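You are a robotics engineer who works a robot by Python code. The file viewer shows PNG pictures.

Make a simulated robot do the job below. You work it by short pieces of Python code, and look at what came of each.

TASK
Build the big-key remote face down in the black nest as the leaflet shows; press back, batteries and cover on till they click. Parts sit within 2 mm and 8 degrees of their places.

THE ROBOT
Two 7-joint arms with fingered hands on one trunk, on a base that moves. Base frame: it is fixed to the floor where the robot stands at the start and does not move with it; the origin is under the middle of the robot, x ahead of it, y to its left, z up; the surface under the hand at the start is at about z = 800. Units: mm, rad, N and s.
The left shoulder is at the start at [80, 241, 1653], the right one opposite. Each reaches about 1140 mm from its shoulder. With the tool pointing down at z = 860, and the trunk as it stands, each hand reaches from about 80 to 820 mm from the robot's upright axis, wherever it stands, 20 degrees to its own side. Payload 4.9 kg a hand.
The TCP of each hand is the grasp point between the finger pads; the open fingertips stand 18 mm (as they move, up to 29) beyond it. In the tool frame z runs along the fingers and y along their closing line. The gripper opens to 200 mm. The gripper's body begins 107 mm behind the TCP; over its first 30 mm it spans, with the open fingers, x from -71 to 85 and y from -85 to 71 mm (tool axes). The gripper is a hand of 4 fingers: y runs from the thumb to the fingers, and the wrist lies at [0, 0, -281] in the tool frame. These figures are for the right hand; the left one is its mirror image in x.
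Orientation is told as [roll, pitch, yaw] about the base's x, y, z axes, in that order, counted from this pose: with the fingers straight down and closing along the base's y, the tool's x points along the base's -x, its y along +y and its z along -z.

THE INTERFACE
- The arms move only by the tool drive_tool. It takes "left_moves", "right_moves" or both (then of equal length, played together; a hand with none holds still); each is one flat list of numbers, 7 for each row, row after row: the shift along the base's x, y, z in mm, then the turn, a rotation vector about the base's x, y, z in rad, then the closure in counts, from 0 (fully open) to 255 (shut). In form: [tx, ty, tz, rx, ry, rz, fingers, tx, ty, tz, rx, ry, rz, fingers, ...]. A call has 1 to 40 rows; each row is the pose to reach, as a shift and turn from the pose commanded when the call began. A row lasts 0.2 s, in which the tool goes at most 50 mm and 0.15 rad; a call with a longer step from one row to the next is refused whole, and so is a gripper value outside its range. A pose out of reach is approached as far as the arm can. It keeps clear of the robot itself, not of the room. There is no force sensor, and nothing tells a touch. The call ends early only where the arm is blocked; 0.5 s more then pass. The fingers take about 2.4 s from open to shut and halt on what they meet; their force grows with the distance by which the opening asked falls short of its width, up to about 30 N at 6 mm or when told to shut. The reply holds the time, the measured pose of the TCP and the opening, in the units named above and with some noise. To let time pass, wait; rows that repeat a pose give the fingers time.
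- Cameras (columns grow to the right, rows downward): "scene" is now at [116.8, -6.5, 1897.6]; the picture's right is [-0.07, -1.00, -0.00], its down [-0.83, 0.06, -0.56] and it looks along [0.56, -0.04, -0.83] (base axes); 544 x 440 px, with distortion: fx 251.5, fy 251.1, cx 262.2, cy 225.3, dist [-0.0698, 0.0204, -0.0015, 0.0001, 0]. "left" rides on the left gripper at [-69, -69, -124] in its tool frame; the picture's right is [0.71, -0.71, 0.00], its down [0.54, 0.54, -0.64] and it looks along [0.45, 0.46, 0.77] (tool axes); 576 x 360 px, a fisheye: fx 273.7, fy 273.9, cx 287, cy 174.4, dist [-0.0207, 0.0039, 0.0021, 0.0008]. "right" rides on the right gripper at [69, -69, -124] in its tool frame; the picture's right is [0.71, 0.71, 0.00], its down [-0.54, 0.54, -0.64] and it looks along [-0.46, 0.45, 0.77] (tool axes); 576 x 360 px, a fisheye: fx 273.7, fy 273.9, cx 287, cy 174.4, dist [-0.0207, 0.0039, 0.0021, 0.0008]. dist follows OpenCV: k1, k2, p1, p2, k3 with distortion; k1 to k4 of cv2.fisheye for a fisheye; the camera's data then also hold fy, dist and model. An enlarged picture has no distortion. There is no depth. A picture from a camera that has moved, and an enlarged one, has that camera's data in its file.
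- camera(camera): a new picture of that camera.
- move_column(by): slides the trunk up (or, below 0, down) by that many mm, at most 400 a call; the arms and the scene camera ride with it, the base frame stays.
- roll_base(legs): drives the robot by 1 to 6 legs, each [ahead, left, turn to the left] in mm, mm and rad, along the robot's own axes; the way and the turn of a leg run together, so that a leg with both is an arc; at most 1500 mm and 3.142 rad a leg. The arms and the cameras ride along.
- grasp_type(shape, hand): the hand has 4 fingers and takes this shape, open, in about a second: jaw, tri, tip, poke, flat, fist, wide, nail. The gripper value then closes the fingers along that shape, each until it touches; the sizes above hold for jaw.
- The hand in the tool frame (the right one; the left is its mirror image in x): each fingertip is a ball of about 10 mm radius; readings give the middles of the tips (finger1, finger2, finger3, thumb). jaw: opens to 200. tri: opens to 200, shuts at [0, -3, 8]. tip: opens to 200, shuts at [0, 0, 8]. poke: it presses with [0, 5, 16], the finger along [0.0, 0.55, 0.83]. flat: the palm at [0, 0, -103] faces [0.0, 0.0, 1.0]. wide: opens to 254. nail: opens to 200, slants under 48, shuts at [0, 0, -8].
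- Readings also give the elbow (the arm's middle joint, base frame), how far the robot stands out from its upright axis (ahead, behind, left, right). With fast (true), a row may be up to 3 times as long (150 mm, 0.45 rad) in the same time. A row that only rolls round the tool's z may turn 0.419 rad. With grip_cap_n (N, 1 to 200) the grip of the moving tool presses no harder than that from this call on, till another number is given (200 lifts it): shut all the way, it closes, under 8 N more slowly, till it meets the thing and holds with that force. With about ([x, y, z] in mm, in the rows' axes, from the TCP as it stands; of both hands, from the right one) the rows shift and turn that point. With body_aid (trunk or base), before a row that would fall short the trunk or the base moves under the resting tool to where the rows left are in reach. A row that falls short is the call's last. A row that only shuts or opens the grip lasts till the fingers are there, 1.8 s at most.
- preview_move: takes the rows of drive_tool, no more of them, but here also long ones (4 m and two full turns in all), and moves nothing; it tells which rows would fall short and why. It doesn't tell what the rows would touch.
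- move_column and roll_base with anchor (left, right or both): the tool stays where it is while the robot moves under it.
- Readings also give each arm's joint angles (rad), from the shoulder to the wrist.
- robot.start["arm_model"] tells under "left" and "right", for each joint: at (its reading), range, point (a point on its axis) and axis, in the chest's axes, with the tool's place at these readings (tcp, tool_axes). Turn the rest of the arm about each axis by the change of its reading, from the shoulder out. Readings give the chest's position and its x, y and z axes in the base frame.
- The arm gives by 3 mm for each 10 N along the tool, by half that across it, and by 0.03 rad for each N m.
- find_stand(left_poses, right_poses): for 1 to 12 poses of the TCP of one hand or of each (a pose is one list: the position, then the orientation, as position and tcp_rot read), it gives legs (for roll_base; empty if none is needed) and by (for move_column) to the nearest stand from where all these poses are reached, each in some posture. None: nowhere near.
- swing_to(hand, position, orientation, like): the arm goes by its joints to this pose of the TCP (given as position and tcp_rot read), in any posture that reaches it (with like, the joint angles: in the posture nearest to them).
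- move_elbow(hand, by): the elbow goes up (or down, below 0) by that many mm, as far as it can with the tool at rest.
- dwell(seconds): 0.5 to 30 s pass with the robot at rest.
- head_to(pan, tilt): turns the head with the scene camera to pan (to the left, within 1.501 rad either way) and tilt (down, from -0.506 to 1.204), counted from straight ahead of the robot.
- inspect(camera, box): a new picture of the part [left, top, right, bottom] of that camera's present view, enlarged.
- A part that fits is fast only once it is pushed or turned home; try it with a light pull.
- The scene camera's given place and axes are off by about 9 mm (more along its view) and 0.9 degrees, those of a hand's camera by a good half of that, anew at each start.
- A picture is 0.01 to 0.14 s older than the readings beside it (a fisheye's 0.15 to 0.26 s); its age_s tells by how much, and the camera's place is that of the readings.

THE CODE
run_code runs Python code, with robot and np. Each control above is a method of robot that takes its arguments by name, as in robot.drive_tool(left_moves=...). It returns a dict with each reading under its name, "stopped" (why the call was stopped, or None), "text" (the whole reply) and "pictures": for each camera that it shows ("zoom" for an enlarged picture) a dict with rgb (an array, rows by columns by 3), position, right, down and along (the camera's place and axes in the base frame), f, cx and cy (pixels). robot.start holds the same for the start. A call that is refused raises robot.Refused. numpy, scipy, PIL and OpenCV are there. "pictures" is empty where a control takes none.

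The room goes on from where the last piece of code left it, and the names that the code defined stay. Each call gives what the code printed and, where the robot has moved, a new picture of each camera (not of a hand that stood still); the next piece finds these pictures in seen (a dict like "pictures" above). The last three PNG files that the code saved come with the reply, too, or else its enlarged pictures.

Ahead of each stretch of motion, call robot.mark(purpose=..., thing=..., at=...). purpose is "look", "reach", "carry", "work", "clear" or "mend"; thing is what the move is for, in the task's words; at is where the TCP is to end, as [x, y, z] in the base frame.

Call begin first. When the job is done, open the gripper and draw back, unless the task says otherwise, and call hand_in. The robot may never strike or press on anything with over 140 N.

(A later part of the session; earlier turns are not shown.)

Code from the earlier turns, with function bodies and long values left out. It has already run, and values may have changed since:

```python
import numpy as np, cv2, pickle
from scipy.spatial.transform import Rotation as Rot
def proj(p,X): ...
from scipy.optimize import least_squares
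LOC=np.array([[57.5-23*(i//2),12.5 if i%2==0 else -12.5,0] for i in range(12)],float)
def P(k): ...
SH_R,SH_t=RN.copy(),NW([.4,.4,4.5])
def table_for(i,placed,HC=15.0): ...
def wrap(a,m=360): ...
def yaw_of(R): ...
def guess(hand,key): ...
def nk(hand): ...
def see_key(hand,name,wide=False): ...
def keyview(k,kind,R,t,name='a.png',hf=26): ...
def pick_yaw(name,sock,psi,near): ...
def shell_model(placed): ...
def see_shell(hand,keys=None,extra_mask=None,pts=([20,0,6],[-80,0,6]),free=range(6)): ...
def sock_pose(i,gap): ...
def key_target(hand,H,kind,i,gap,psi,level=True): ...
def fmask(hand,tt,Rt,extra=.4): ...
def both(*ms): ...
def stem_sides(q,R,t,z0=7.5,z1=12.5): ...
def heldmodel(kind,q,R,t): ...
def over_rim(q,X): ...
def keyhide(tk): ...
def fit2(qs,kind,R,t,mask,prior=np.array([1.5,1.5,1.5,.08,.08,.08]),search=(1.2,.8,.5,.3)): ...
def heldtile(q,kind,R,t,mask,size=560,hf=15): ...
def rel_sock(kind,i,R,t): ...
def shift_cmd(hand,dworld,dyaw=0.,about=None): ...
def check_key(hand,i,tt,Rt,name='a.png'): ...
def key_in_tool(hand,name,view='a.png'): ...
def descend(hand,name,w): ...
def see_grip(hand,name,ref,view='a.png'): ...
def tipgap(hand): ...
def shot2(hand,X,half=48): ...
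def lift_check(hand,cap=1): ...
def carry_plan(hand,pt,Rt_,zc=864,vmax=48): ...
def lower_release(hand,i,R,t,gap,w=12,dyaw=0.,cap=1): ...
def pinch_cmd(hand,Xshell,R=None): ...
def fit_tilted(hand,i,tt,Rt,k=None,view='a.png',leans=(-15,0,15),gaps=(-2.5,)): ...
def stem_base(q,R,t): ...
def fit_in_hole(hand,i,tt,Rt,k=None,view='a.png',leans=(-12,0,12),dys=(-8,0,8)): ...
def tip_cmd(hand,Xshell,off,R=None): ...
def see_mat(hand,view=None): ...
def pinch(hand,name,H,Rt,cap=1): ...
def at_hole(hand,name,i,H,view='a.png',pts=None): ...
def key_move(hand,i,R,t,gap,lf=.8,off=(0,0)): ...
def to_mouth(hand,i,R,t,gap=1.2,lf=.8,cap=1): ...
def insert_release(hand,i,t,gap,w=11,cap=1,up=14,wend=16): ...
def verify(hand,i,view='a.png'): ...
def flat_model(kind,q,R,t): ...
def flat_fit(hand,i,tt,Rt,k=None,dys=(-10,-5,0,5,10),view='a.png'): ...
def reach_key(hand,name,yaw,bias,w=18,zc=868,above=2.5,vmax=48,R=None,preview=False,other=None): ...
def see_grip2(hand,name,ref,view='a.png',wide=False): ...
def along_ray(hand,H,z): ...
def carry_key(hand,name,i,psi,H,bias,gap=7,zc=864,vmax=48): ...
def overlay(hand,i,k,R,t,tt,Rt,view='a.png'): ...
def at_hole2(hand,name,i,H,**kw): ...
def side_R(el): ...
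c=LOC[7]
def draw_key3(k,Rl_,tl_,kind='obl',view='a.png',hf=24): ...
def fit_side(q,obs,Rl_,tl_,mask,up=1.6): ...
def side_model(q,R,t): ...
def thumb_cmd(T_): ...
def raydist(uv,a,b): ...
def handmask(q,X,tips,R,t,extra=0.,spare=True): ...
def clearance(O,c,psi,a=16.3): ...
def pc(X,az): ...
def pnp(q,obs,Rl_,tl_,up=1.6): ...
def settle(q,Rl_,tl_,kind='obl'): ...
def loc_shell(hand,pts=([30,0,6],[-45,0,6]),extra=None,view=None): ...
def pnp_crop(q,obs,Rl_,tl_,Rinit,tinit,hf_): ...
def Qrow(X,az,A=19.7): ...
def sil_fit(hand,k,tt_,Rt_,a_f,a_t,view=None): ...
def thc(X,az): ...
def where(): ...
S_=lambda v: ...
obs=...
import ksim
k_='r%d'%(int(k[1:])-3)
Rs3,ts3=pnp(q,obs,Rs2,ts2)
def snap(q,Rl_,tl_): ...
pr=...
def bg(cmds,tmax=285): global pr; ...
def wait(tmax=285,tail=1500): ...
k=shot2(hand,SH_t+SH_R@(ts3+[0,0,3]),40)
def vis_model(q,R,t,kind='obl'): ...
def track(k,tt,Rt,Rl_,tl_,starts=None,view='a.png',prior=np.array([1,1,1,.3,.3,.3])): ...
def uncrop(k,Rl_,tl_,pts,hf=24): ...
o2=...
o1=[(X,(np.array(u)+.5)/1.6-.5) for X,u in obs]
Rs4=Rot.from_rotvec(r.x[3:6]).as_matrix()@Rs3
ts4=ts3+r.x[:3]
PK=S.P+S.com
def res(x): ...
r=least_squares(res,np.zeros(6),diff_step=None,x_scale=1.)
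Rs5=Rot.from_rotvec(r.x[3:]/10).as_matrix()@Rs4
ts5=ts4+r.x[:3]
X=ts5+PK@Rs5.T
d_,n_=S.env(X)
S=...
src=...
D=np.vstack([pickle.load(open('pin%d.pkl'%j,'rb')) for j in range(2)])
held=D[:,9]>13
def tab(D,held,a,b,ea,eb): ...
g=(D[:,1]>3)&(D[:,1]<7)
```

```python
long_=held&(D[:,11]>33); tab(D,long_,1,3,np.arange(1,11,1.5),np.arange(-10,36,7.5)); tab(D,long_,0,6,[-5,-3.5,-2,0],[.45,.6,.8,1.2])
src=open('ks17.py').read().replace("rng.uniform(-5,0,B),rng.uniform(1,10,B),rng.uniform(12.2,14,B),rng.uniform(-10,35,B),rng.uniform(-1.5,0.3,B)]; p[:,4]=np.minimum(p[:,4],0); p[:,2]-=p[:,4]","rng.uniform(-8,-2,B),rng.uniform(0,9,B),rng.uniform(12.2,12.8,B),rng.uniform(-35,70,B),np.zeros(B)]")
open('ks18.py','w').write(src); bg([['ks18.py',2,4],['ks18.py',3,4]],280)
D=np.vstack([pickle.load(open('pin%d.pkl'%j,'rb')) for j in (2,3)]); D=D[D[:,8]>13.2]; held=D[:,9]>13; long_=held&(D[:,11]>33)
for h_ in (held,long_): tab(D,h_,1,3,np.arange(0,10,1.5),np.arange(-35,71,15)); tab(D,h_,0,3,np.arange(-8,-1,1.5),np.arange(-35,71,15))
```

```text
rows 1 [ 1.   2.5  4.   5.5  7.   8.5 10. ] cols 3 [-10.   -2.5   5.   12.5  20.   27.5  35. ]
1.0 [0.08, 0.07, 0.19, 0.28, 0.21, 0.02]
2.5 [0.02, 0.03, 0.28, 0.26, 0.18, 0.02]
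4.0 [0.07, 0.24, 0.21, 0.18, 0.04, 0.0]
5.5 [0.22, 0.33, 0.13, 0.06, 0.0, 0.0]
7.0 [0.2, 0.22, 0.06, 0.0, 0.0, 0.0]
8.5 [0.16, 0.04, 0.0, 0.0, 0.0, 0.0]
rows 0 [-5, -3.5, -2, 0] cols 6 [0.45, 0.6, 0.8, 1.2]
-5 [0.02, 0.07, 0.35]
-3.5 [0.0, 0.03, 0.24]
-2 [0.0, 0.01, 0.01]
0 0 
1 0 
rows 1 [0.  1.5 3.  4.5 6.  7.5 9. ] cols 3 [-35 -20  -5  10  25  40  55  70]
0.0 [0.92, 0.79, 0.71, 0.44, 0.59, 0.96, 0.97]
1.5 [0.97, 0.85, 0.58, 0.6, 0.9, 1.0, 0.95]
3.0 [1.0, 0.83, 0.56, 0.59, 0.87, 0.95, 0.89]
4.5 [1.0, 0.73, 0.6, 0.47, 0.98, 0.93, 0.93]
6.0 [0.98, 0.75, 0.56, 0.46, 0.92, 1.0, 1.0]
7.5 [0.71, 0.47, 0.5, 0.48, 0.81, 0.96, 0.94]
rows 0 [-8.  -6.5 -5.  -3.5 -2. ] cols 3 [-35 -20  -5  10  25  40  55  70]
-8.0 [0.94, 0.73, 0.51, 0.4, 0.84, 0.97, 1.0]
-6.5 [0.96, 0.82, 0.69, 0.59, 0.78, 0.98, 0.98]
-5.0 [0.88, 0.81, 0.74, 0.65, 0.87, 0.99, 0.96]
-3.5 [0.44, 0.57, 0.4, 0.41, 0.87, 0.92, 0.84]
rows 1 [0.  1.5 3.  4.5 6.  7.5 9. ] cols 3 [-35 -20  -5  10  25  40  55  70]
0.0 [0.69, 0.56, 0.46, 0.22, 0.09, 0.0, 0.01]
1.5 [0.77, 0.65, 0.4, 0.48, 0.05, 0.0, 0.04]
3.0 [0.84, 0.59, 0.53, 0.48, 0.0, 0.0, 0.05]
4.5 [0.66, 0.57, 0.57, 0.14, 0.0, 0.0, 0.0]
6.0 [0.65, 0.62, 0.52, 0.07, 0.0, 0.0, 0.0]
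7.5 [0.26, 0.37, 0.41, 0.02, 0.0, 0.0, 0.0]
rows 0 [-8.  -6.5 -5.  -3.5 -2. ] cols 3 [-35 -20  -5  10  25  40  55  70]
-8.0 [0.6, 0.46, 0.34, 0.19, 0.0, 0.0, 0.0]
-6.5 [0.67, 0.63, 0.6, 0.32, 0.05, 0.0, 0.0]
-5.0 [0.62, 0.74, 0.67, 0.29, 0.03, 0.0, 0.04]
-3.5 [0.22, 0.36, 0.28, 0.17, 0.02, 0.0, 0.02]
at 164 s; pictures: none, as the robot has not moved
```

```python
src='''
from ks14 import *
R0,t0=pickle.load(open('k5.pkl','rb')); rng=np.random.default_rng(int(sys.argv[1])); out=[]
def arc(x0,x1,d0,d1,b1):
    T=[[x0,-13,20.5]]
    for b,d,x in zip(np.linspace(48,b1,4),np.linspace(d0,d1,4),np.linspace(x0,x1,4)): T.append([x,8-d*np.cos(np.radians(b)),2.2+d*np.sin(np.radians(b))])
    T.append(np.array(T[-1])+[0,-2,3]); return np.array([Qt(t,90,40) for t in T])
if __name__=='__main__':
  for it in range(int(sys.argv[2])):
    B=350; p=np.c_[rng.uniform(-4,6,B),rng.uniform(-4,6,B),rng.uniform(20.5,24,B),rng.uniform(19,24,B),rng.uniform(65,95,B)]; W=np.array([arc(*v) for v in p]); mf=np.exp(rng.uniform(np.log(.08),np.log(.4),B)); mp=rng.uniform(.45,1.2,B)
    R,t,f,tr,b=run(W,R0,t0,mf,8.,1.,.5,mp,speed=.15,settle=500,rp=10.,kk=1.5)
    out.append(np.c_[p,mf,mp,f,R[:,2,2],t-c,R[:,:,2],R[:,:,1]]); pickle.dump(np.vstack(out),open('arc%s.pkl'%sys.argv[1],'wb'))
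'''
open('ks19.py','w').write(src); bg([['ks19.py',0,3],['ks19.py',1,3]],280)
D=np.vstack([pickle.load(open('arc%d.pkl'%j,'rb')) for j in (0,1)]); good=D[:,8]>.85; print(np.histogram(D[:,8],[-1,-.5,-.1,.2,.5,.7,.85,.93,1.01])[0])
tab(D,good,0,1,np.arange(-4,7,2),np.arange(-4,7,2)); tab(D,good,2,3,np.arange(20.5,24.1,.7),np.arange(19,25,1)); tab(D,good,5,6,[.08,.13,.2,.4],[.45,.6,.8,1.2]); tab(D,good,4,3,[65,75,85,95],np.arange(19,25,1))
```

```text
0 None 
1 None 
[  1   3  30 191 240 371 105 459]
rows 0 [-4 -2  0  2  4  6] cols 1 [-4 -2  0  2  4  6]
-4 [0.39, 0.33, 0.33, 0.24, 0.13]
-2 [0.61, 0.49, 0.2, 0.17, 0.12]
0 [0.8, 0.66, 0.27, 0.05, 0.1]
2 [0.85, 0.84, 0.67, 0.19, 0.07]
4 [0.68, 0.69, 0.72, 0.39, 0.13]
rows 2 [20.5 21.2 21.9 22.6 23.3 24. ] cols 3 [19 20 21 22 23 24]
20.5 [0.2, 0.46, 0.47, 0.34, 0.35]
21.2 [0.35, 0.4, 0.52, 0.47, 0.39]
21.9 [0.41, 0.6, 0.56, 0.49, 0.32]
22.599999999999998 [0.33, 0.49, 0.24, 0.52, 0.35]
23.299999999999997 [0.34, 0.41, 0.38, 0.33, 0.34]
rows 5 [0.08, 0.13, 0.2, 0.4] cols 6 [0.45, 0.6, 0.8, 1.2]
0.08 [0.41, 0.48, 0.45]
0.13 [0.51, 0.39, 0.41]
0.2 [0.33, 0.31, 0.38]
rows 4 [65, 75, 85, 95] cols 3 [19 20 21 22 23 24]
65 [0.01, 0.24, 0.24, 0.19, 0.16]
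75 [0.36, 0.48, 0.43, 0.57, 0.38]
85 [0.58, 0.69, 0.64, 0.54, 0.52]
at 164 s; pictures: none, as the robot has not moved
```

```python
wait(200)
D=np.vstack([pickle.load(open('arc%d.pkl'%j,'rb')) for j in (0,1)]); good=D[:,8]>.9; print(len(D))
g=(D[:,0]>0)&(D[:,1]<0)&(D[:,4]>80); print(g.sum(),good[g].mean(),np.histogram(D[g,8],[-1,-.5,-.1,.2,.5,.7,.85,.93,1.01])[0])
tab(D[g],good[g],2,3,[20.5,21.7,22.8,24],[19,20.5,22,24]); tab(D[g],good[g],0,1,[0,2,4,6],[-4,-2,0]); tab(D[g],good[g],4,6,[80,85,90,95],[.45,.7,1.2])
print(np.round(D[g&good][:25,[0,1,2,3,4,7,8,9,10,11,12,13,15,16]],1))
```

```text
0 0 
1 0 
2100
247 0.9311740890688259 [  0   0   3   2   1   3  17 221]
rows 2 [20.5, 21.7, 22.8, 24] cols 3 [19, 20.5, 22, 24]
20.5 [0.81, 0.96, 0.97]
21.7 [0.87, 1.0, 1.0]
22.8 [0.96, 1.0, 0.86]
rows 0 [0, 2, 4, 6] cols 1 [-4, -2, 0]
0 [0.98, 0.83]
2 [0.95, 0.95]
4 [0.88, 0.98]
rows 4 [80, 85, 90, 95] cols 6 [0.45, 0.7, 1.2]
80 [0.87, 0.93]
85 [0.96, 0.92]
90 [0.97, 0.95]
[[  4.1  -2.6  22.2  21.2  94.1   2.2   1.  -10.7  13.2   2.5   0.    0.   -1.    0.3]
 [  5.4  -1.6  22.6  22.8  91.1   1.2   1.   -8.2  11.5   2.5   0.   -0.   -1.    0.3]
 [  1.4  -2.1  23.8  21.   93.4   2.9   1.   -7.7  11.1   2.5   0.   -0.   -0.9   0.3]
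 [  2.7  -1.7  21.4  23.1  94.9   2.2   1.   -7.4  12.8   2.5   0.    0.   -1.   -0. ]
 [  0.9  -0.1  24.   20.7  94.1   3.1   1.   -8.2  11.1   2.5   0.    0.   -1.    0.2]
 [  4.3  -0.   21.4  21.4  81.    2.2   1.   -8.5  10.6   2.5   0.   -0.   -1.    0.3]
 [  3.9  -2.   21.4  19.5  85.4   2.9   1.   -7.9  10.2   2.4   0.   -0.   -0.9   0.4]
 [  0.5  -1.4  22.1  19.3  85.4   3.3   0.9  -8.2  13.6   1.3   0.4  -0.2  -0.9   0.1]
 [  5.3  -1.7  22.6  21.8  89.1   1.5   1.   -8.7  10.1   2.4   0.   -0.   -0.9   0.4]
 [  5.5  -2.9  20.9  19.6  90.9   3.    1.   -9.   11.2   2.5   0.   -0.   -1.    0.3]
 [  5.7  -2.   21.8  19.7  82.4   2.9   1.   -8.3  11.4   2.8  -0.   -0.1  -1.    0.3]
 [  4.9  -1.4  22.   19.   88.    3.2   1.   -8.3  10.8   2.5   0.    0.   -0.9   0.3]
 [  5.3  -2.1  21.9  20.   86.4   2.5   1.   -8.9  10.4   2.4   0.   -0.   -0.9   0.4]
 [  1.9  -0.4  23.4  22.7  84.9   1.9   1.   -8.5  10.8   2.5   0.   -0.   -0.9   0.4]
 [  2.3  -0.1  22.5  20.7  92.4   3.    1.   -7.8  10.8   2.5   0.   -0.   -1.    0.2]
 [  5.4  -2.2  22.7  22.9  94.4   1.9   1.   -9.1  12.3   2.5   0.   -0.   -1.    0.2]
 [  3.1  -2.5  22.5  23.9  90.2   1.4   1.   -7.5  12.    2.5   0.   -0.   -1.    0.3]
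 [  2.7  -0.9  23.7  23.   81.    1.2   1.   -7.6  11.1   2.5   0.   -0.   -1.    0.3]
 [  3.3  -2.5  21.5  22.9  87.1   2.    1.   -7.1  11.2   2.5   0.   -0.   -1.    0.2]
 [  4.7  -1.8  20.8  22.1  84.2   2.3   1.   -8.5  11.4   2.5   0.   -0.   -0.9   0.3]
 [  1.1  -3.2  22.4  20.   90.8   3.1   1.   -7.4  11.5   2.5   0.   -0.   -1.    0.3]
 [  5.1  -0.8  22.3  22.9  88.4   1.4   1.   -8.3  11.1   2.5   0.   -0.   -1.    0.3]
 [  4.3  -1.3  20.8  23.3  94.1   2.1   1.   -7.4  12.6   2.5   0.    0.   -1.    0.2]
 [  3.1  -3.9  23.9  19.   91.9   3.3   1.   -7.9  10.7   2.5   0.   -0.   -0.9   0.3]
 [  3.9  -2.2  22.3  21.6  88.1   2.    1.   -7.7  10.6   2.5   0.   -0.   -0.9   0.3]]
at 164 s; pictures: none, as the robot has not moved
```

```python
src='''
from ks14 import Kb,balls,Qr,Qt,c
from ksim import *
def run(Q,R0,t0,mf,mp,rp=10.,speed=.15,settle=450,keep=False,trace=False,kk=1.5,two=False):
    B=len(Q); S=Sim('obl',np.broadcast_to(R0,(B,3,3)).copy(),np.broadcast_to(t0,(B,3)).copy(),mf); K1,o1=Kb(Q[:,1,3],1); K2,o2=Kb(Q[:,1,3],-1); z3=np.zeros((B,3)); bb=lambda v:np.broadcast_to(v,(B,)).astype(float)
    pin=np.tile([-23,0,0.],(B,1,1)); bl=lambda q:np.concatenate([balls(q),pin],1)
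    G=[(2,z3+[0,0,z],bb(r),mf,6.) for z,r in ((8.6,3.1),(5,3.1),(13.5,2.))]+[(1,z3,bb(rp),mp,kk)]+([(0,z3,bb(rp),mp,kk)] if two else [])
    S.set_balls(bl(Q[:,0]),np.stack([K1,K2,K1*0+np.eye(3)*20],1),G); tr=[]
    for j in range(Q.shape[1]-1):
        n=int(np.linalg.norm(balls(Q[:,j+1])-balls(Q[:,j]),axis=2).max()/speed/.05)+1
        for i in range(n):
            q=Q[:,j]+(Q[:,j+1]-Q[:,j])*(i+1)/n; S.step(bl(q))
            if trace and i%150==0: tr.append((j,S.balls.copy())+tuple(v.copy() for v in S.pose()))
    if not keep: S.geoms=G[:3]
    for i in range(settle): S.step(bl(q))
    return S.pose()+(S.fmax,tr,S.balls)
def arc(x0,x1,d0,d1,b1):
    T=[[x0,-13,20.5]]
    for b,d,x in zip(np.linspace(48,b1,4),np.linspace(d0,d1,4),np.linspace(x0,x1,4)): T.append([x,8-d*np.cos(np.radians(b)),2.2+d*np.sin(np.radians(b))])
    T.append(np.array(T[-1])+[0,-2,3]); return np.array([Qt(t,90,40) for t in T])
if __name__=='__main__':
  R0,t0=pickle.load(open('k5.pkl','rb')); rng=np.random.default_rng(int(sys.argv[1])); out=[]
  for it in range(int(sys.argv[2])):
    B=350; p=np.c_[rng.uniform(-7,6,B),rng.uniform(-6,7,B),rng.uniform(20.5,24,B),rng.uniform(19,24,B),rng.uniform(75,100,B)]; W=np.array([arc(*v) for v in p]); mf=np.exp(rng.uniform(np.log(.08),np.log(.4),B)); mp=rng.uniform(.45,1.2,B)
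    R,t,f,tr,b=run(W,R0,t0,mf,mp,speed=.17)
    out.append(np.c_[p,mf,mp,f,R[:,2,2],t-c,R[:,:,2],R[:,:,1]]); pickle.dump(np.vstack(out),open('arc%s.pkl'%sys.argv[1],'wb'))
'''
open('ks20.py','w').write(src); bg([['ks20.py',0,3],['ks20.py',1,3]],290)
```

```text
0 None 
1 None
at 164 s; pictures: none, as the robot has not moved
```

```python
wait(200)
D=np.vstack([pickle.load(open('arc%d.pkl'%j,'rb')) for j in (0,1)]); good=D[:,8]>.85; print(len(D),np.histogram(D[:,8],[-1,-.5,-.1,.2,.5,.7,.85,.93,1.01])[0])
tab(D,good,0,1,np.arange(-7,7,2),np.arange(-6,8,2)); tab(D,good,2,3,np.arange(20.5,24.1,.7),np.arange(19,25,1)); tab(D,good,5,6,[.08,.13,.2,.4],[.45,.6,.8,1.2]); tab(D,good,4,3,[75,83,91,100],np.arange(19,25,1))
print(np.round(D[good][:14,[0,1,2,3,4,7,8,9,10,11,12,13,15,16]],1)); print(np.round(D[(D[:,8]>.6)&~good][:10,[0,1,2,3,4,7,8,9,10,11,12,13,15,16]],1))
```

```text
0 0 
1 0 
2100 [  3  14  47 282 468 732 235 319]
rows 0 [-7 -5 -3 -1  1  3  5] cols 1 [-6 -4 -2  0  2  4  6]
-7 [0.14, 0.19, 0.27, 0.28, 0.29, 0.21]
-5 [0.2, 0.2, 0.5, 0.35, 0.13, 0.31]
-3 [0.15, 0.26, 0.42, 0.56, 0.29, 0.22]
-1 [0.25, 0.23, 0.32, 0.31, 0.33, 0.29]
1 [0.18, 0.34, 0.27, 0.28, 0.33, 0.39]
3 [0.12, 0.15, 0.22, 0.35, 0.32, 0.29]
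rows 2 [20.5 21.2 21.9 22.6 23.3 24. ] cols 3 [19 20 21 22 23 24]
20.5 [0.04, 0.06, 0.15, 0.21, 0.3]
21.2 [0.25, 0.25, 0.27, 0.25, 0.45]
21.9 [0.24, 0.24, 0.2, 0.26, 0.41]
22.599999999999998 [0.29, 0.36, 0.23, 0.29, 0.32]
23.299999999999997 [0.33, 0.3, 0.25, 0.26, 0.35]
rows 5 [0.08, 0.13, 0.2, 0.4] cols 6 [0.45, 0.6, 0.8, 1.2]
0.08 [0.2, 0.36, 0.35]
0.13 [0.23, 0.26, 0.31]
0.2 [0.15, 0.21, 0.23]
rows 4 [75, 83, 91, 100] cols 3 [19 20 21 22 23 24]
75 [0.06, 0.06, 0.07, 0.04, 0.21]
83 [0.2, 0.22, 0.19, 0.28, 0.39]
91 [0.42, 0.42, 0.42, 0.41, 0.48]
[[ 1.3  6.  23.4 21.6 96.8  3.2  0.9 -0.2 11.9  4.8  0.3 -0.1 -0.9  0.2]
 [-6.5  1.7 23.  20.2 85.2  4.7  0.9  0.6 12.8  1.6  0.4 -0.1 -0.9  0.3]
 [ 0.9  3.3 23.8 20.3 91.5  5.   0.9  1.8  7.8  5.7  0.4 -0.1 -0.9  0.2]
 [ 2.5  5.7 21.2 23.7 94.   2.4  1.   0.7  9.7  3.5  0.2 -0.  -1.   0. ]
 [ 5.2 -2.9 22.6 22.8 96.8  7.9  1.  -4.3  6.1  2.2  0.  -0.  -0.6 -0.8]
 [-7.   1.6 22.1 20.2 98.9  4.4  0.9  1.9 13.4  0.9  0.3  0.1 -0.8  0.5]
 [ 4.1  0.2 23.4 23.4 97.2  4.7  1.  13.8 10.1  3.7  0.2 -0.2 -0.6 -0.8]
 [-6.6 -2.7 22.3 20.8 98.7  4.7  0.9  2.9 11.   4.4  0.2  0.3 -1.   0.1]
 [ 4.2  1.5 23.7 23.  96.6  4.3  1.   9.6  5.9  3.3  0.1 -0.2 -0.8 -0.6]
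 [-3.1  6.7 23.3 23.3 91.2  2.8  1.  28.4 26.8  2.2 -0.  -0.  -0.6  0.8]
 [ 1.7 -3.  21.4 23.1 99.9  6.1  0.9  7.8 15.7  7.2  0.3  0.4  0.2 -0.9]
 [ 1.4  3.7 21.8 19.7 93.1  5.2  0.9  3.6  8.9  5.4  0.4 -0.1 -0.9  0.2]
 [ 1.9  0.8 22.3 20.1 98.2  6.2  0.9 13.5  7.9  5.1  0.4 -0.1 -0.9  0.1]
 [ 1.5 -0.5 21.9 23.2 83.1  4.2  1.   4.5  4.4  4.   0.1 -0.3 -1.   0. ]]
[[-3.5 -4.  20.6 21.5 82.   5.3  0.7 -3.8  9.   5.6  0.4 -0.6 -0.8  0. ]
 [-6.8  3.1 21.9 23.1 87.7  3.7  0.8 -3.  10.2  6.5  0.5 -0.3 -0.8  0.2]
 [ 3.6 -4.2 22.2 21.2 99.2  7.3  0.8 16.7 12.3  6.   0.6 -0.2 -0.5 -0.9]
 [ 3.6  4.7 23.5 19.1 87.6  4.9  0.8 -3.4  3.9  4.6  0.6 -0.3 -0.8 -0.4]
 [-4.7 -5.8 23.  23.6 95.9  3.2  0.8 -3.4 10.9  6.6  0.5 -0.4 -0.8  0.2]
 [ 0.  -3.5 23.8 21.  98.7  6.6  0.7 -3.8 16.5  6.5  0.7 -0.1 -0.5 -0.7]
 [-5.4 -0.9 22.7 23.3 78.9  3.2  0.7 -3.7 10.3  6.4  0.5 -0.5 -0.8  0.1]
 [ 1.   2.4 21.1 23.3 83.5  2.9  0.8 -2.1  8.   5.   0.3 -0.4 -0.9  0.1]
 [-2.   3.4 23.2 21.6 98.   4.5  0.8 -2.2 11.   6.4  0.5 -0.  -0.8  0.2]
 [-1.9 -3.5 22.1 19.7 75.7  6.2  0.8 -3.1 -0.1  3.9  0.4 -0.4 -0.6  0.6]]
at 164 s; pictures: none, as the robot has not moved
```

```python
src='''
from ks14 import Kb,balls,Qr,Qt,c
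from ksim import *
def pinchrun(Q,R0,t0,mf,mp,rp,F,isq,speed=.15,flat_from=None,kk=1.5,nsq=1100,iend=99):
    B=len(Q); S=Sim('obl',np.broadcast_to(R0,(B,3,3)).copy(),np.broadcast_to(t0,(B,3)).copy(),mf); K1,o1=Kb(Q[:,1,3],1); K2,o2=Kb(Q[:,1,3],-1); z3=np.zeros((B,3)); bb=lambda v:np.broadcast_to(v,(B,)).astype(float)
    pin=np.tile([-23,0,0.],(B,1,1)); bl=lambda q:np.concatenate([balls(q),pin],1)
    G=[(0,z3,bb(rp),mp,kk),(1,z3,bb(rp),mp,kk)]+[(2,z3+[0,0,z],bb(r),mf,6.) for z,r in ((8.4,3.1),(13.5,2.))]
    S.set_balls(bl(Q[:,0]),np.stack([K1,K2,K1*0+np.eye(3)*20],1),G); da=np.zeros(B); tr=[]; cl=np.full(B,9.)
    for j in range(Q.shape[1]-1):
        n=int(np.linalg.norm(balls(Q[:,j+1])-balls(Q[:,j]),axis=2).max()/speed/.05)+1
        if j==isq: n=nsq
        if j==flat_from: S.flat=True; S.geoms=G[:2]
        for i in range(n):
            q=Q[:,j]+(Q[:,j+1]-Q[:,j])*(i+1)/n
            if j>=isq:
                a0=q[:,4].copy(); q[:,4]-=da; q[:,5]*=q[:,4]/a0; f=np.einsum('bnij,bnj->bni',S.K[:,:2],balls(q)-S.balls[:,:2]); o=np.c_[np.cos(q[:,3]),np.sin(q[:,3]),0*da]; fs=.5*((f[:,1]-f[:,0])*o).sum(1)
                da+=np.where(q[:,4]>9,np.clip((F-fs)*.02,-.004,.008),0) if j<iend else -.01*(da>0)
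            S.step(bl(q))
            if i%50==0 and not S.flat: cl=np.minimum(cl,clear(S.balls[:,:2]).min(1))
        tr.append((S.balls.copy(),)+tuple(v.copy() for v in S.pose()))
    return S,tr,cl
def clear(p):
    x,y,z=p[...,0],p[...,1],p[...,2]; r=np.hypot(x+23,y); m=np.maximum
    return np.min([np.hypot(m(r-2,0),m(0,z-19)),np.hypot(m(r-3.1,0),m(0,z-10.6)),np.hypot(m(0,26.5-np.abs(y)),m(0,z-8.5)),z-2.2],0)-10
if __name__=='__main__':
    R0,t0=pickle.load(open('k5.pkl','rb')); rng=np.random.default_rng(int(sys.argv[1])); out=[]; S=Sim('obl',[R0],[t0],.3); X=t0+(S.P+S.com)@R0.T
    for it in range(int(sys.argv[2])):
        qs=[]
        while len(qs)<300:
            q=np.r_[np.array([rng.uniform(-9,4),rng.uniform(-3,10),rng.uniform(12.2,19)])+c,np.radians(rng.uniform(-30,150)),0,0]; sl=rng.uniform(-.45,.45)
            As=np.arange(26,12,-.5); qq=np.tile(q,(len(As),1)); qq[:,4]=As; qq[:,5]=As*sl; b=balls(qq); d=np.linalg.norm(b[:,:,None]-X,axis=3).min(2)-10
            if not (d<0).any(0).all(): continue
            j1,j2=sorted((d<0).argmax(0))
            if j1<3 or j2-j1>8: continue
            if clear(b[j1-3:j2+1]).min()>=0: qs.append(qq[j1-3])
        q=np.array(qs); B=len(q); Q=np.stack([q+[0,0,.2,0,0,0],q,q,q+[0,0,10,0,0,0]],1)
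        mf=np.exp(rng.uniform(np.log(.08),np.log(.4),B)); mp=rng.uniform(.45,1.2,B); F=rng.choice([1.,2.],B)
        S,tr,cl=pinchrun(Q,R0,t0,mf,mp,10.,F,1); R,t=S.pose(); ax=S.balls[:,0]-S.balls[:,1]; gap=np.linalg.norm(ax,axis=1)
        out.append(np.c_[q[:,:3]-c,np.degrees(q[:,3]),q[:,5]/q[:,4],q[:,4],mp,F,cl,S.x[:,2],R[:,2,2],gap,np.abs((ax*R[:,:,2]).sum(1))/gap]); pickle.dump(np.vstack(out),open('pin%s.pkl'%sys.argv[1],'wb'))
'''
open('ks21.py','w').write(src); bg([['ks21.py',0,5],['ks21.py',1,5]],290)
```

```text
0 None 
1 None
at 164 s; pictures: none, as the robot has not moved
```

```python
wait(200)
D=np.vstack([pickle.load(open('pin%d.pkl'%j,'rb')) for j in (0,1)]); held=(D[:,9]>13)&(D[:,8]>-.7); print(len(D),held.mean(),np.histogram(D[:,3],np.arange(-30,151,15))[0])
tab(D,held,3,4,np.arange(-30,151,15),[-.45,-.3,-.15,0,.15,.3,.45]); tab(D,held,3,6,np.arange(-30,151,15),[.45,.6,.8,1.2])
Z=D[:,:5]/[1.2,1.2,.9,9,.08]; Wt=np.exp(-.5*((Z[:,None]-Z[None])**2).sum(2)); sc=(Wt@held)/(Wt.sum(1)+.7)
for j in np.argsort(-sc)[:16]: print(round(sc[j],2),round(Wt[j].sum(),1),np.round(D[j],2))
```

```text
0 0 
1 0 
3000 0.2936666666666667 [ 58 373 730 802 498 262 149  92  33   3   0   0]
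rows 3 [-30 -15   0  15  30  45  60  75  90 105 120 135 150] cols 4 [-0.45, -0.3, -0.15, 0, 0.15, 0.3, 0.45]
code212:4: RuntimeWarning: Mean of empty slice.
  for i in range(len(ea)-1): print(ea[i],[round(float(held[(D[:,a]>=ea[i])&(D[:,a]<ea[i+1])&(D[:,b]>=eb[j])&(D[:,b]<eb[j+1])].mean()),2) for j in range(len(eb)-1)])
-30 [nan, nan, 0.0, 0.25, 0.09, nan]
-15 [0.17, 0.17, 0.36, 0.32, 0.24, 0.25]
0 [0.07, 0.05, 0.21, 0.28, 0.26, 0.2]
15 [0.0, 0.15, 0.27, 0.42, 0.38, 0.2]
30 [0.06, 0.27, 0.38, 0.55, 0.6, 0.0]
45 [0.0, 0.34, 0.45, 0.7, nan, nan]
60 [0.25, 0.24, 0.26, 0.0, nan, nan]
75 [0.4, 0.16, 0.29, 0.0, nan, nan]
90 [0.0, 0.06, 0.0, nan, nan, nan]
105 [nan, nan, 0.33, nan, nan, nan]
120 [nan, nan, nan, nan, nan, nan]
135 [nan, nan, nan, nan, nan, nan]
rows 3 [-30 -15   0  15  30  45  60  75  90 105 120 135 150] cols 6 [0.45, 0.6, 0.8, 1.2]
-30 [0.0, 0.06, 0.31]
-15 [0.04, 0.1, 0.51]
0 [0.01, 0.05, 0.39]
15 [0.05, 0.14, 0.49]
30 [0.06, 0.13, 0.62]
45 [0.0, 0.21, 0.63]
60 [0.0, 0.03, 0.44]
75 [0.0, 0.0, 0.41]
90 [0.0, 0.0, 0.05]
105 [nan, 0.0, 0.5]
120 [nan, nan, nan]
135 [nan, nan, nan]
0.83 9.6 [-5.96  8.18 12.92 36.53  0.02 20.    0.95  2.   -0.23 14.56  0.42 28.78  0.34]
0.82 7.7 [-5.16  7.82 12.59 35.51  0.01 20.5   0.89  1.   -0.1  14.31  0.37 29.93  0.31]
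0.82 12.9 [-7.41  5.53 13.29 28.33  0.05 20.    0.96  2.   -0.06 14.63  0.36 29.03  0.28]
0.82 19.1 [-7.25  6.49 13.54 29.39  0.07 18.    0.79  2.   -0.3  14.6   0.38 28.48  0.28]
0.8 11.1 [-5.74  5.42 13.03 34.1  -0.03 19.    0.53  1.    0.08 14.36  0.52 29.02  0.41]
0.79 18.4 [-7.85  6.33 14.05 31.62  0.09 17.5   0.93  2.    0.05 15.42  0.38 28.9   0.29]
0.79 20.0 [-6.55  7.24 13.24 26.95  0.04 18.5   0.78  2.   -0.15 14.14  0.36 28.29  0.24]
0.79 12.7 [-4.83  6.33 12.91 32.57  0.03 20.    1.11  1.   -0.16 14.87  0.35 30.39  0.34]
0.79 18.6 [-7.1   7.27 13.48 35.97 -0.02 18.    0.5   1.    0.67 13.76  0.49 28.2   0.34]
0.78 15.8 [-8.02  6.6  14.2  37.21  0.08 17.5   0.82  1.    0.48 15.43  0.39 29.13  0.33]
0.76 22.9 [-5.44  6.41 14.05 30.18  0.07 19.5   0.49  2.    0.01 13.81  0.38 27.63  0.34]
0.76 21.7 [-7.    6.29 14.59 32.49  0.11 18.    1.09  2.    0.12 16.16  0.35 29.67  0.29]
0.75 14.9 [-7.06  6.25 13.1  24.38 -0.02 21.    0.67  1.    0.25 13.73  0.41 27.28  0.17]
0.75 18.8 [-5.62  6.87 13.1  27.93 -0.03 19.    0.98  1.    0.12 14.6   0.39 29.85  0.3 ]
0.75 16.1 [-8.29  7.93 13.69 36.02  0.06 17.5   1.14  2.   -0.01 15.92  0.39 29.13  0.31]
0.75 13.8 [-6.73  8.23 13.61 41.34 -0.05 19.    0.82  2.    0.03 14.5   0.41 27.98  0.46]
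at 164 s; pictures: none, as the robot has not moved
```

```python
src='''
from ks20 import *
from ks21 import clear
import os
R0,t0=pickle.load(open('k5.pkl','rb')); S=Sim('obl',[R0],[t0],.25); X=t0+(S.P+S.com)@R0.T
def path(p):
    T=p.reshape(-1,3); T=np.vstack([T[0]+[0,0,1.5],T,T[-1]+[0,-1,3]]); return np.array([Qt(t,90,40) for t in T])
def ok(W):
    s=np.linspace(0,1,6)[:,None]; b=balls(W)[:,1]
    return all(clear(a+(e-a)*s).min()>.4 for a,e in zip(b,b[1:])) and np.linalg.norm(X-b[0],axis=1).min()>10.3
def evaluate(PP,n,rng,noise=1.,trace=False):
    W=np.repeat(np.array([path(p) for p in PP]),n,0); B=len(W); W=W+noise*rng.normal(size=(B,1,6))*[.7,.7,.7,0,0,0]
    R,t,f,tr,b=run(W,R0,t0,np.exp(rng.uniform(np.log(.08),np.log(.4),B)),rng.uniform(.4,1.2,B),speed=.2,settle=400,trace=trace)
    up=R[:,2,2]; s=np.where(up>.9,.85+1.5*(up-.9),np.where(up>.6,.2+1.0*(up-.6),np.where(up<-.5,-1,.2*up)))-.06*np.maximum(0,f-3)-.03*np.maximum(0,np.linalg.norm(t-c-[2,8,2],axis=1)-10)
    return s.reshape(-1,n).mean(1),up.reshape(-1,n),t.reshape(-1,n,3)-c,R.reshape(-1,n,3,3),tr
if __name__=='__main__':
    mode=sys.argv[1]; rng=np.random.default_rng(len(mode))
    M0={'a':[-3,-12.5,20.3, -3,-7,19.7, -1.5,-2,22.5, 0.5,4,24, 2,10,24],'bb':[-11,-10,19.5, -7,-6,19, -2,-2,20.5, 2,3,22.5, 6,9,23]}
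    if os.path.exists('cem4_%s.pkl'%mode): m,C=pickle.load(open('cem4_%s.pkl'%mode,'rb'))
    else: m=np.array(M0[mode],float); C=np.diag(np.array([2.5,1.5,1.3]*5)**2.)
    for it in range(int(sys.argv[2])):
        PP=[]
        while len(PP)<110:
            p=rng.multivariate_normal(m,C)
            if ok(path(p)): PP.append(p)
        PP=np.array(PP); s,up,t,R,_=evaluate(PP,3,rng); j=np.argsort(-s)[:20]; E=PP[j]; C=.6*C+.36*((E-m).T@(E-m))/len(E); m=E.mean(0); g=up>.9
        print(it,round(s.mean(),2),round(s[j].mean(),2),'up',round(g.mean(),2),round((up>.98).mean(),2),'down',round((up<-.5).mean(),2),np.round(m,1).tolist(),np.round(np.median(t[g],0),1) if g.any() else '',flush=True); pickle.dump((m,C),open('cem4_%s.pkl'%mode,'wb'))
'''
open('ks22.py','w').write(src); bg([['ks22.py','a',8],['ks22.py','bb',8]],290)
```

```text
0 None 0 0.31 0.73 up 0.27 0.08 down 0.0 [-2.8, -13.2, 20.6, -2.7, -6.7, 19.9, -0.7, -1.4, 22.7, 0.7, 3.9, 24.4, 2.0, 10.1, 23.7] [ 2.2 10.5  4.6]

1 None 0 0.0 0.18 up 0.01 0.01 down 0.03 [-12.2, -9.3, 20.2, -7.0, -5.6, 18.6, -2.1, -1.8, 20.9, 1.5, 2.6, 22.6, 3.6, 9.0, 22.9] [ 0.1 14.2  7.9]
at 164 s; pictures: none, as the robot has not moved
```

```python
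wait(295,10)
```

```text
0 None 1.   4.8]

1 None 3.   5.1]
at 164 s; pictures: none, as the robot has not moved
```

```python
wait(295,10)
```

```text
0 None 0.5  5.5]

1 None 2.5  5.4]
at 164 s; pictures: none, as the robot has not moved
```

```python
wait(295,1400)
```

```text
0 0 0 0.31 0.73 up 0.27 0.08 down 0.0 [-2.8, -13.2, 20.6, -2.7, -6.7, 19.9, -0.7, -1.4, 22.7, 0.7, 3.9, 24.4, 2.0, 10.1, 23.7] [ 2.2 10.5  4.6]
1 0.4 0.74 up 0.34 0.1 down 0.0 [-2.9, -12.8, 20.8, -2.5, -6.9, 20.1, 0.5, -1.0, 23.6, 1.7, 4.4, 24.7, 1.7, 10.3, 23.5] [ 2.3 10.7  4.7]
2 0.37 0.74 up 0.36 0.12 down 0.01 [-2.9, -13.2, 21.0, -1.5, -6.6, 20.1, 1.2, -0.7, 24.2, 1.9, 5.2, 24.5, 2.1, 10.2, 23.6] [ 2.9 11.   4.8]
3 0.46 0.85 up 0.42 0.15 down 0.0 [-3.3, -12.6, 21.3, -2.5, -6.5, 19.9, 1.5, -1.2, 24.2, 1.8, 5.1, 24.5, 1.7, 9.9, 23.2] [ 2.7 10.8  4.6]
4 0.54 0.85 up 0.57 0.22 down 0.0 [-3.7, -12.1, 21.2, -3.5, -6.6, 20.0, 0.9, -1.0, 24.3, 1.8, 4.9, 24.8, 1.7, 9.7, 22.6] [ 3.3 10.8  4.7]
5 0.54 0.85 up 0.58 0.22 down 0.01 [-3.7, -12.3, 21.2, -3.7, -6.9, 19.9, 0.3, -1.6, 24.1, 1.6, 4.8, 24.7, 2.0, 9.4, 22.5] [ 2.3 10.5  5.5]
6 0.59 0.9 up 0.7 0.34 down 0.01 [-4.2, -11.5, 21.7, -4.9, -6.9, 19.6, 0.4, -1.6, 24.4, 2.3, 4.4, 24.7, 2.0, 9.7, 22.3] [ 2.6 10.6  5.4]
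7 0.56 0.9 up 0.7 0.43 down 0.02 [-5.0, -10.9, 21.9, -5.4, -6.9, 19.5, 0.8, -1.7, 24.8, 2.7, 4.0, 24.8, 1.8, 9.5, 22.4] [ 3.2 10.8  4.9]

1 None 0 0.0 0.18 up 0.01 0.01 down 0.03 [-12.2, -9.3, 20.2, -7.0, -5.6, 18.6, -2.1, -1.8, 20.9, 1.5, 2.6, 22.6, 3.6, 9.0, 22.9] [ 0.1 14.2  7.9]
1 0.09 0.29 up 0.03 0.0 down 0.01 [-13.4, -8.6, 20.1, -7.5, -5.4, 18.4, -2.0, -1.3, 21.1, 1.8, 2.9, 22.9, 2.1, 9.6, 22.4] [ 0.6 12.6  7.1]
2 0.11 0.38 up 0.06 0.02 down 0.02 [-14.0, -8.8, 20.3, -7.5, -5.4, 18.2, -3.0, -1.1, 21.1, 2.1, 3.2, 23.2, 2.1, 10.5, 22.5] [ 0.9 13.   5.1]
3 0.1 0.42 up 0.12 0.05 down 0.04 [-13.9, -9.2, 20.6, -8.7, -5.9, 18.5, -2.5, -1.4, 21.3, 0.6, 3.1, 23.3, 1.7, 10.5, 22.7] [ 1.6 13.1  5.2]
4 0.17 0.55 up 0.19 0.07 down 0.02 [-14.3, -9.2, 20.9, -8.9, -5.9, 18.8, -2.4, -1.5, 21.9, -0.2, 2.6, 23.3, 1.6, 10.4, 22.7] [ 1.  12.5  5.4]
5 0.18 0.56 up 0.19 0.07 down 0.03 [-14.4, -9.5, 21.2, -9.4, -6.0, 18.8, -1.9, -1.8, 21.9, -1.3, 2.6, 23.5, 1.6, 11.0, 22.7] [ 0.9 13.   5.2]
6 0.24 0.64 up 0.25 0.1 down 0.02 [-14.6, -9.6, 21.4, -8.7, -5.7, 19.0, -2.3, -1.7, 22.2, -1.1, 2.6, 23.4, 1.9, 11.1, 22.7] [ 2.7 12.4  4.3]

at 164 s; pictures: none, as the robot has not moved
```

```python
for p_ in pr: p_.kill()
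import ks20,ks22
m_=np.array([-4.5,-11.5,21.7, -5,-6.9,19.6, .6,-1.7,24.6, 2.5,4.2,24.7, 1.9,9.6,22.3]); W_=ks22.path(m_)
R_,t_,f_,tr_,b_=ks20.run(np.repeat(W_[None],6,0),ks22.R0,ks22.t0,np.array([.1,.1,.1,.3,.3,.3]),np.array([.45,.8,1.2]*2),speed=.15,trace=True)
print(np.round(R_[:,2,2],2),np.round(f_,1)); print(np.round(t_-c,1))
for j,b,R1,t1 in tr_: print(j,np.round(b[1,1]-c,1),np.round(R1[:,2,2],2),np.round(t1[1]-c,1),np.round(R1[1][:,2],2),np.round(R1[1][:,1],2))
```

```text
[1.   1.   1.   0.99 0.99 0.99] [3.7 3.7 3.7 5.2 5.2 5.2]
[[ 2.5 13.2  2.2]
 [ 6.  10.7  2.2]
 [ 8.2 12.2  2.2]
 [ 0.8 12.5  6.1]
 [ 0.7 12.5  6.1]
 [ 0.7 12.5  6.2]]
0 [ -4.5 -11.5  23.2] [0.36 0.36 0.36 0.36 0.36 0.36] [-3.9  8.9  5.5] [ 0.23 -0.9   0.36] [-0.82  0.03  0.57]
0 [ -4.5 -11.4  22.2] [0.33 0.33 0.33 0.34 0.34 0.34] [-3.9  8.9  5.6] [ 0.22 -0.92  0.33] [-0.82  0.01  0.57]
1 [ -4.5 -11.4  21.8] [0.31 0.31 0.31 0.32 0.32 0.32] [-3.9  8.8  5.6] [ 0.21 -0.93  0.31] [-0.82  0.    0.57]
1 [ -4.6 -10.7  21.2] [0.25 0.25 0.25 0.25 0.25 0.25] [-3.9  8.6  5.9] [ 0.2  -0.95  0.25] [-0.82 -0.02  0.57]
1 [-4.7 -9.7 20.7] [0.28 0.28 0.28 0.25 0.25 0.25] [-3.9  8.6  5.7] [ 0.2  -0.94  0.28] [-0.82 -0.01  0.57]
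1 [-4.8 -8.7 20.3] [0.28 0.28 0.28 0.26 0.26 0.26] [-3.7  9.1  5.7] [ 0.18 -0.94  0.28] [-0.83  0.    0.56]
1 [-5.  -8.  19.9] [0.29 0.29 0.29 0.27 0.27 0.28] [-3.6  9.5  5.6] [ 0.15 -0.94  0.29] [-0.83  0.04  0.56]
2 [-5.1 -7.7 19.7] [0.29 0.29 0.29 0.28 0.28 0.28] [-3.5  9.6  5.5] [ 0.14 -0.95  0.29] [-0.83  0.05  0.56]
2 [-4.6 -7.3 20.1] [0.33 0.33 0.33 0.32 0.32 0.32] [-3.3  9.7  5.4] [ 0.15 -0.93  0.33] [-0.81  0.07  0.58]
2 [-4.  -6.7 20.7] [0.38 0.38 0.38 0.36 0.36 0.36] [-3.3  9.8  5.4] [ 0.19 -0.91  0.38] [-0.8   0.08  0.59]
2 [-3.3 -6.  21.4] [0.44 0.44 0.44 0.41 0.41 0.41] [-3.3  9.8  5.4] [ 0.23 -0.87  0.44] [-0.8   0.09  0.6 ]
2 [-2.7 -5.3 22.1] [0.48 0.49 0.49 0.45 0.45 0.45] [-3.2  9.9  5.5] [ 0.27 -0.83  0.49] [-0.78  0.1   0.61]
2 [-2.  -4.6 22.8] [0.52 0.52 0.52 0.49 0.49 0.49] [-3.  10.   5.8] [ 0.3  -0.8   0.52] [-0.77  0.12  0.63]
2 [-1.4 -3.8 23.5] [0.56 0.56 0.56 0.52 0.52 0.52] [-2.9 10.1  5.9] [ 0.33 -0.76  0.56] [-0.75  0.14  0.64]
2 [-0.7 -3.1 24.2] [0.59 0.6  0.6  0.55 0.55 0.56] [-2.8 10.1  6.1] [ 0.37 -0.71  0.6 ] [-0.74  0.16  0.66]
2 [ 0.  -2.2 24.9] [0.63 0.63 0.63 0.58 0.58 0.59] [-2.7 10.3  6.4] [ 0.41 -0.66  0.63] [-0.72  0.19  0.67]
3 [ 0.1 -2.1 25. ] [0.63 0.63 0.63 0.59 0.59 0.59] [-2.7 10.3  6.5] [ 0.41 -0.66  0.63] [-0.71  0.19  0.67]
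3 [ 0.5 -1.  25.2] [0.66 0.66 0.67 0.62 0.63 0.63] [-2.6 10.6  6.5] [ 0.43 -0.61  0.66] [-0.7   0.24  0.67]
3 [ 0.8  0.2 25.4] [0.7  0.7  0.7  0.67 0.67 0.67] [-2.5 11.   6.4] [ 0.44 -0.56  0.7 ] [-0.69  0.28  0.66]
3 [ 1.1  1.4 25.5] [0.72 0.73 0.73 0.7  0.7  0.7 ] [-2.4 11.2  6.4] [ 0.46 -0.52  0.73] [-0.69  0.31  0.66]
3 [ 1.5  2.6 25.7] [0.75 0.75 0.75 0.73 0.73 0.73] [-2.3 11.5  6.4] [ 0.47 -0.46  0.75] [-0.69  0.34  0.64]
3 [ 1.8  3.9 25.9] [0.78 0.78 0.78 0.76 0.76 0.76] [-2.3 11.7  6.3] [ 0.49 -0.39  0.78] [-0.69  0.38  0.62]
4 [ 2.   4.6 26. ] [0.79 0.79 0.79 0.77 0.77 0.77] [-2.2 11.8  6.2] [ 0.5  -0.35  0.79] [-0.69  0.4   0.61]
4 [ 2.   6.1 25.9] [0.83 0.83 0.82 0.8  0.8  0.8 ] [-2.  12.3  5.9] [ 0.49 -0.28  0.83] [-0.69  0.46  0.56]
4 [ 2.6  6.7 24.5] [0.99 0.98 0.98 0.82 0.83 0.83] [ 7.4 10.7  2.8] [-0.13 -0.12  0.98] [-0.73  0.68 -0.01]
4 [ 2.3  7.6 24.1] [1.   0.98 0.97 0.84 0.84 0.84] [ 7.2 11.1  2.7] [-0.14 -0.1   0.98] [-0.68  0.73 -0.02]
4 [ 2.1  8.8 23.8] [1.   0.99 0.97 0.85 0.85 0.85] [ 6.5 11.9  2.5] [-0.1  -0.07  0.99] [-0.68  0.74 -0.01]
4 [ 2.  10.  23.6] [1.   1.   0.97 0.85 0.85 0.85] [ 5.8 12.6  2.2] [-0.06 -0.04  1.  ] [-0.67  0.74 -0.01]
5 [ 2.  10.3 23.5] [1.   1.   0.97 0.84 0.84 0.84] [ 5.7 12.7  2.1] [-0.05 -0.03  1.  ] [-0.67  0.74 -0.01]
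5 [ 2.  10.  24.2] [1.   1.   0.97 0.85 0.85 0.85] [ 5.7 12.7  2.3] [-0.05 -0.04  1.  ] [-0.67  0.74 -0.  ]
5 [ 1.9  9.4 24.9] [1.   1.   0.96 0.85 0.85 0.85] [ 5.8 12.6  2.5] [-0.07 -0.07  1.  ] [-0.67  0.74  0.01]
at 164 s; pictures: none, as the robot has not moved
```

```python
src='''
from ks20 import *
from ks21 import clear
R0,t0=pickle.load(open(sys.argv[3] if len(sys.argv)>3 else 'k5.pkl','rb')); S=Sim('obl',[R0],[t0],.25); X=t0+(S.P+S.com)@R0.T
def path(p):
    T=p.reshape(-1,3); T=np.vstack([T[0]+[0,0,.1],T,T[-1]+[0,0,.1]]); return np.array([Qt(t,90,40) for t in T])
def ok(W):
    s=np.linspace(0,1,6)[:,None]; b=balls(W)[:,1]
    return all(clear(a+(e-a)*s).min()>.4 for a,e in zip(b,b[1:])) and np.linalg.norm(X-b[0],axis=1).min()>10.3
def sample(rng):
    while 1:
        az=rng.uniform(0,2*np.pi); el=rng.uniform(0,1.); n=np.array([np.cos(az)*np.cos(el),np.sin(az)*np.cos(el),np.sin(el)]); a=X[rng.integers(len(X))]+n*14
        while np.linalg.norm(X-a,axis=1).min()>11: a-=n*.3
        az2=az+np.pi+rng.normal()*.6; e2=rng.uniform(-.25,.8); d=lambda az,e:np.array([np.cos(az)*np.cos(e),np.sin(az)*np.cos(e),np.sin(e)])
        b=a+d(az2,e2)*rng.uniform(3,9); e=b+d(az2+rng.normal()*.6,e2+rng.normal()*.4)*rng.uniform(2,9); p=np.r_[a-c,b-c,e-c]
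        if ok(path(p)) and np.linalg.norm(X[:,None]-[b,e],axis=2).min()<7: return p
if __name__=='__main__':
    rng=np.random.default_rng(int(sys.argv[1])); out=[]
    for it in range(int(sys.argv[2])):
        PP=np.array([sample(rng) for _ in range(400)]); B=len(PP); mf=np.exp(rng.uniform(np.log(.08),np.log(.3),B)); mp=rng.uniform(.6,1.2,B)
        R,t,f,tr,b=run(np.array([path(p) for p in PP]),R0,t0,mf,mp,speed=.13,settle=600)
        out.append(np.c_[PP,mf,mp,f,t-c,R[:,:,2],R[:,:,1]]); pickle.dump(np.vstack(out),open('br%s.pkl'%sys.argv[1],'wb'))
'''
open('ks23.py','w').write(src); bg([['ks23.py',0,5],['ks23.py',1,5]],290)
```

```text
0 None 
1 None
at 164 s; pictures: none, as the robot has not moved
```

```python
wait(280)
D=np.vstack([pickle.load(open('br%d.pkl'%j,'rb')) for j in (0,1)]); up=D[:,17]; f=D[:,11]; print(len(D),np.histogram(up,[-1,-.5,-.1,.2,.5,.7,.85,.93,1.01])[0],np.histogram(up[f<1],[-1,-.5,-.1,.2,.5,.7,.85,.93,1.01])[0])
g=(up>.7)&(f<1.5); print(np.round(D[g][np.argsort(f[g])][:40][:,[0,1,2,3,4,5,6,7,8,9,10,11,12,13,14,17,18,19,20]],1))
```

```text
0 0 
1 0 
4000 [  31  270 1063 2040  329   78   45  144] [  1  29 205 499  12   0   0   3]
[[ 14.    0.7  14.5   7.5   4.7  18.6   2.4   3.6  19.1   0.1   1.    0.6 -11.   -0.    2.2   1.   -0.9  -0.5   0. ]
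 [ 13.9   0.7  13.6   9.4   8.3  14.2   4.1  14.5  16.7   0.1   0.6   0.7  -9.4   1.6   2.2   1.   -0.8  -0.6   0. ]
 [ 11.4   1.5  17.3  10.1   9.2  15.8   2.8  11.6  16.4   0.1   0.9   0.9 -10.1  -5.    2.2   1.   -0.9  -0.5   0. ]
 [ 16.1   2.6  12.6  10.1   8.5  13.    2.7  11.1  13.5   0.2   1.2   1.   -7.6  -0.9   2.7   1.   -0.6  -0.8   0.2]
 [ 13.2   3.   16.8   8.5   7.   18.    1.3   4.5  17.2   0.1   0.6   1.  -10.5  -5.5   2.2   1.   -1.   -0.2   0. ]
 [ 14.9   1.2  13.6  12.3   3.6  16.3   4.8   7.4  17.5   0.2   0.9   1.1  -9.5   4.4   3.2   1.   -0.9  -0.5   0.1]
 [ 12.6   2.1  16.5   8.8   4.7  17.4   1.1   4.7  19.9   0.1   0.6   1.1 -15.1  -0.8   2.1   1.   -0.9  -0.3  -0.1]
 [ 12.2   8.4  17.3   5.4  12.6  16.6   3.6  11.9  14.8   0.1   0.9   1.2  -7.9  -7.4   2.2   1.   -1.   -0.    0. ]
 [ 12.1  13.5  14.4   5.2   9.2  16.8   0.3   8.7  19.6   0.1   0.9   1.2  -7.3  -3.2   2.2   1.   -1.    0.1   0. ]
 [ 10.4  14.4  14.9   5.7  10.4  18.2  -1.5   5.1  18.    0.1   1.    1.2  -7.8  -7.3   2.2   1.   -1.    0.    0. ]
 [ 15.4   1.7  13.4   9.9   5.3  13.6   8.    6.5  13.3   0.1   1.1   1.2  -6.    2.7   3.3   0.8  -0.8  -0.4   0.4]
 [ 11.1  12.2  16.2   4.7   8.9  17.9   0.4   7.3  19.6   0.1   1.2   1.2  -7.7  -4.8   2.2   1.   -1.   -0.2   0. ]
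 [ 15.8   2.8  13.4  12.4   4.7  16.3   6.4   7.7  16.4   0.1   0.7   1.2  -6.2  -6.2   2.6   0.9  -0.8  -0.4   0.3]
 [ 16.1   2.8  12.9  11.7   6.2  16.3   4.5   6.1  16.3   0.2   0.6   1.2  -8.4  -5.1   2.2   1.   -1.   -0.3   0. ]
 [ 15.7   2.3  13.    8.9   6.9  13.1   5.2  13.6  13.2   0.2   1.2   1.3  -6.8   0.9   2.3   1.   -0.5  -0.8   0. ]
 [ 13.5  -2.7  12.7  12.7   4.5  15.8   9.7   6.4  13.8   0.2   0.8   1.3  -1.4   4.3   4.5   0.7  -1.    0.2   0.1]
 [ 15.2   1.7  12.7   9.2   5.3  12.9   7.6   9.2  13.8   0.1   1.1   1.3  -6.3   4.3   2.2   1.   -0.9  -0.4  -0. ]
 [ 12.9   4.6  17.2   8.1   7.8  17.4   2.7  11.3  16.6   0.1   0.7   1.3  -6.2  -5.3   2.7   0.9  -0.8  -0.4   0.4]
 [ 15.6   2.9  13.1   8.8   7.1  14.8   1.    9.8  17.7   0.2   0.9   1.3 -11.2  -0.5   2.2   1.   -0.6  -0.8  -0. ]
 [ 14.9   2.3  14.5   8.5   4.5  17.4   3.8   8.3  17.    0.2   1.    1.3 -11.1  -1.4   2.4   1.   -0.7  -0.8   0. ]
 [ 14.5  11.4  13.4   9.4   9.5  14.6   6.7  10.7  14.4   0.1   1.1   1.4  -4.3  -2.9   1.4   0.9  -0.9  -0.2   0.4]
 [ 15.3   2.8  14.5   7.6   7.4  15.2   3.4  11.3  18.3   0.1   0.8   1.4  -6.7  -5.5   2.2   1.   -0.9  -0.4   0. ]
 [ 15.3  10.7  12.7   9.9  11.   14.    6.2   9.5  15.    0.1   0.6   1.4  -6.2  -5.6   2.8   0.9  -0.8  -0.4   0.5]
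 [  8.9  -3.2  20.7   4.9  -2.7  19.8  -1.9  -3.2  18.2   0.1   1.1   1.4  -3.6   3.1   5.8   0.8  -0.4  -0.8  -0.5]
 [ 13.2   2.2  16.2   7.1   4.9  18.2   0.9   5.6  19.9   0.1   1.2   1.4  -9.8   3.4   2.7   1.   -0.9  -0.3   0. ]
 [ 13.6  10.2  14.5   7.   12.6  15.2   4.2  11.7  15.8   0.1   0.8   1.4  -8.   -7.2   2.7   1.   -1.   -0.2   0.1]
 [ 15.1   7.   14.2  12.6   8.7  14.2   6.4  11.8  12.7   0.1   1.1   1.4  -3.8  -5.1   1.8   0.9  -0.6  -0.7   0.4]
 [ 10.5  12.2  16.6   6.5   9.6  16.9   1.3   8.2  18.9   0.1   1.1   1.4  -9.5  -5.4   2.2   1.   -1.    0.2   0. ]
 [ 14.5   3.6  14.9   7.2   5.6  15.5   3.9   6.9  15.7   0.1   0.8   1.4  -7.7  -6.1   3.1   1.   -0.7  -0.7   0.3]
 [ 14.    3.5  16.    6.5   8.5  16.7   2.1   6.   19.5   0.3   0.8   1.4 -11.3   0.7   2.3   1.   -0.9  -0.5   0. ]
 [  4.6  -2.6  23.5   1.1  -1.4  23.    0.1   0.8  19.8   0.1   0.9   1.4   2.9  -0.5   6.8   0.7  -0.7   0.5   0.4]
 [  8.8   3.7  19.9   6.1   5.9  20.   -1.6   6.1  22.5   0.1   1.2   1.4 -10.   -2.2   4.2   0.9  -0.9  -0.5   0. ]
 [ 11.9   0.8  16.5   6.7   3.3  19.3  -0.4   7.3  21.6   0.1   1.    1.5  -8.9   2.8   4.    0.9  -0.9  -0.3   0. ]]
at 164 s; pictures: none, as the robot has not moved
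```

```python
src=open('ks22.py').read()
src=src.replace("T[-1]+[0,-1,3]","T[-1]+[1,0,2.5]").replace("-.06*np.maximum(0,f-3)-.03*np.maximum(0,np.linalg.norm(t-c-[2,8,2],axis=1)-10)","-.25*np.maximum(0,f-.8)-.03*np.maximum(0,np.linalg.norm(t-c-[-3,0,2],axis=1)-8)")
src=src.replace("M0={'a':[-3,-12.5,20.3, -3,-7,19.7, -1.5,-2,22.5, 0.5,4,24, 2,10,24],'bb':[-11,-10,19.5, -7,-6,19, -2,-2,20.5, 2,3,22.5, 6,9,23]}","M0={'a':[15,2.5,14.3, 9,6.5,15.5, 3.5,9.5,16.5],'bb':[10,14,15.5, 5.5,11,16, 2,8,16]}").replace("[2.5,1.5,1.3]*5","[2,2,1.5]*3").replace('cem4','cem5').replace('speed=.2,settle=400','speed=.13,settle=500')
open('ks24.py','w').write(src); bg([['ks24.py','a',7],['ks24.py','bb',7]],290)
```

```text
0 None 0 0.24 0.73 up 0.44 0.35 down 0.0 [15.0, 2.0, 14.3, 9.6, 7.0, 15.2, 3.2, 9.3, 16.0] [-9.9 -2.5  2.2]

1 None 0 -0.02 0.24 up 0.08 0.05 down 0.0 [10.6, 14.3, 15.7, 5.3, 10.5, 16.1, 2.1, 7.6, 15.6] [-8.8 -4.8  2.2]
1 -0.06 0.18 up 0.08 0.06 down 0.0 [10.8, 15.0, 15.3, 5.0, 10.6, 16.2, 2.2, 7.7, 15.5] [-7.6 -5.3  2.2]
at 164 s; pictures: none, as the robot has not moved
```

```python
wait(295,10)
```

```text
0 None 0.2  2.2]

1 None 5.1  2.2]
at 164 s; pictures: none, as the robot has not moved
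```

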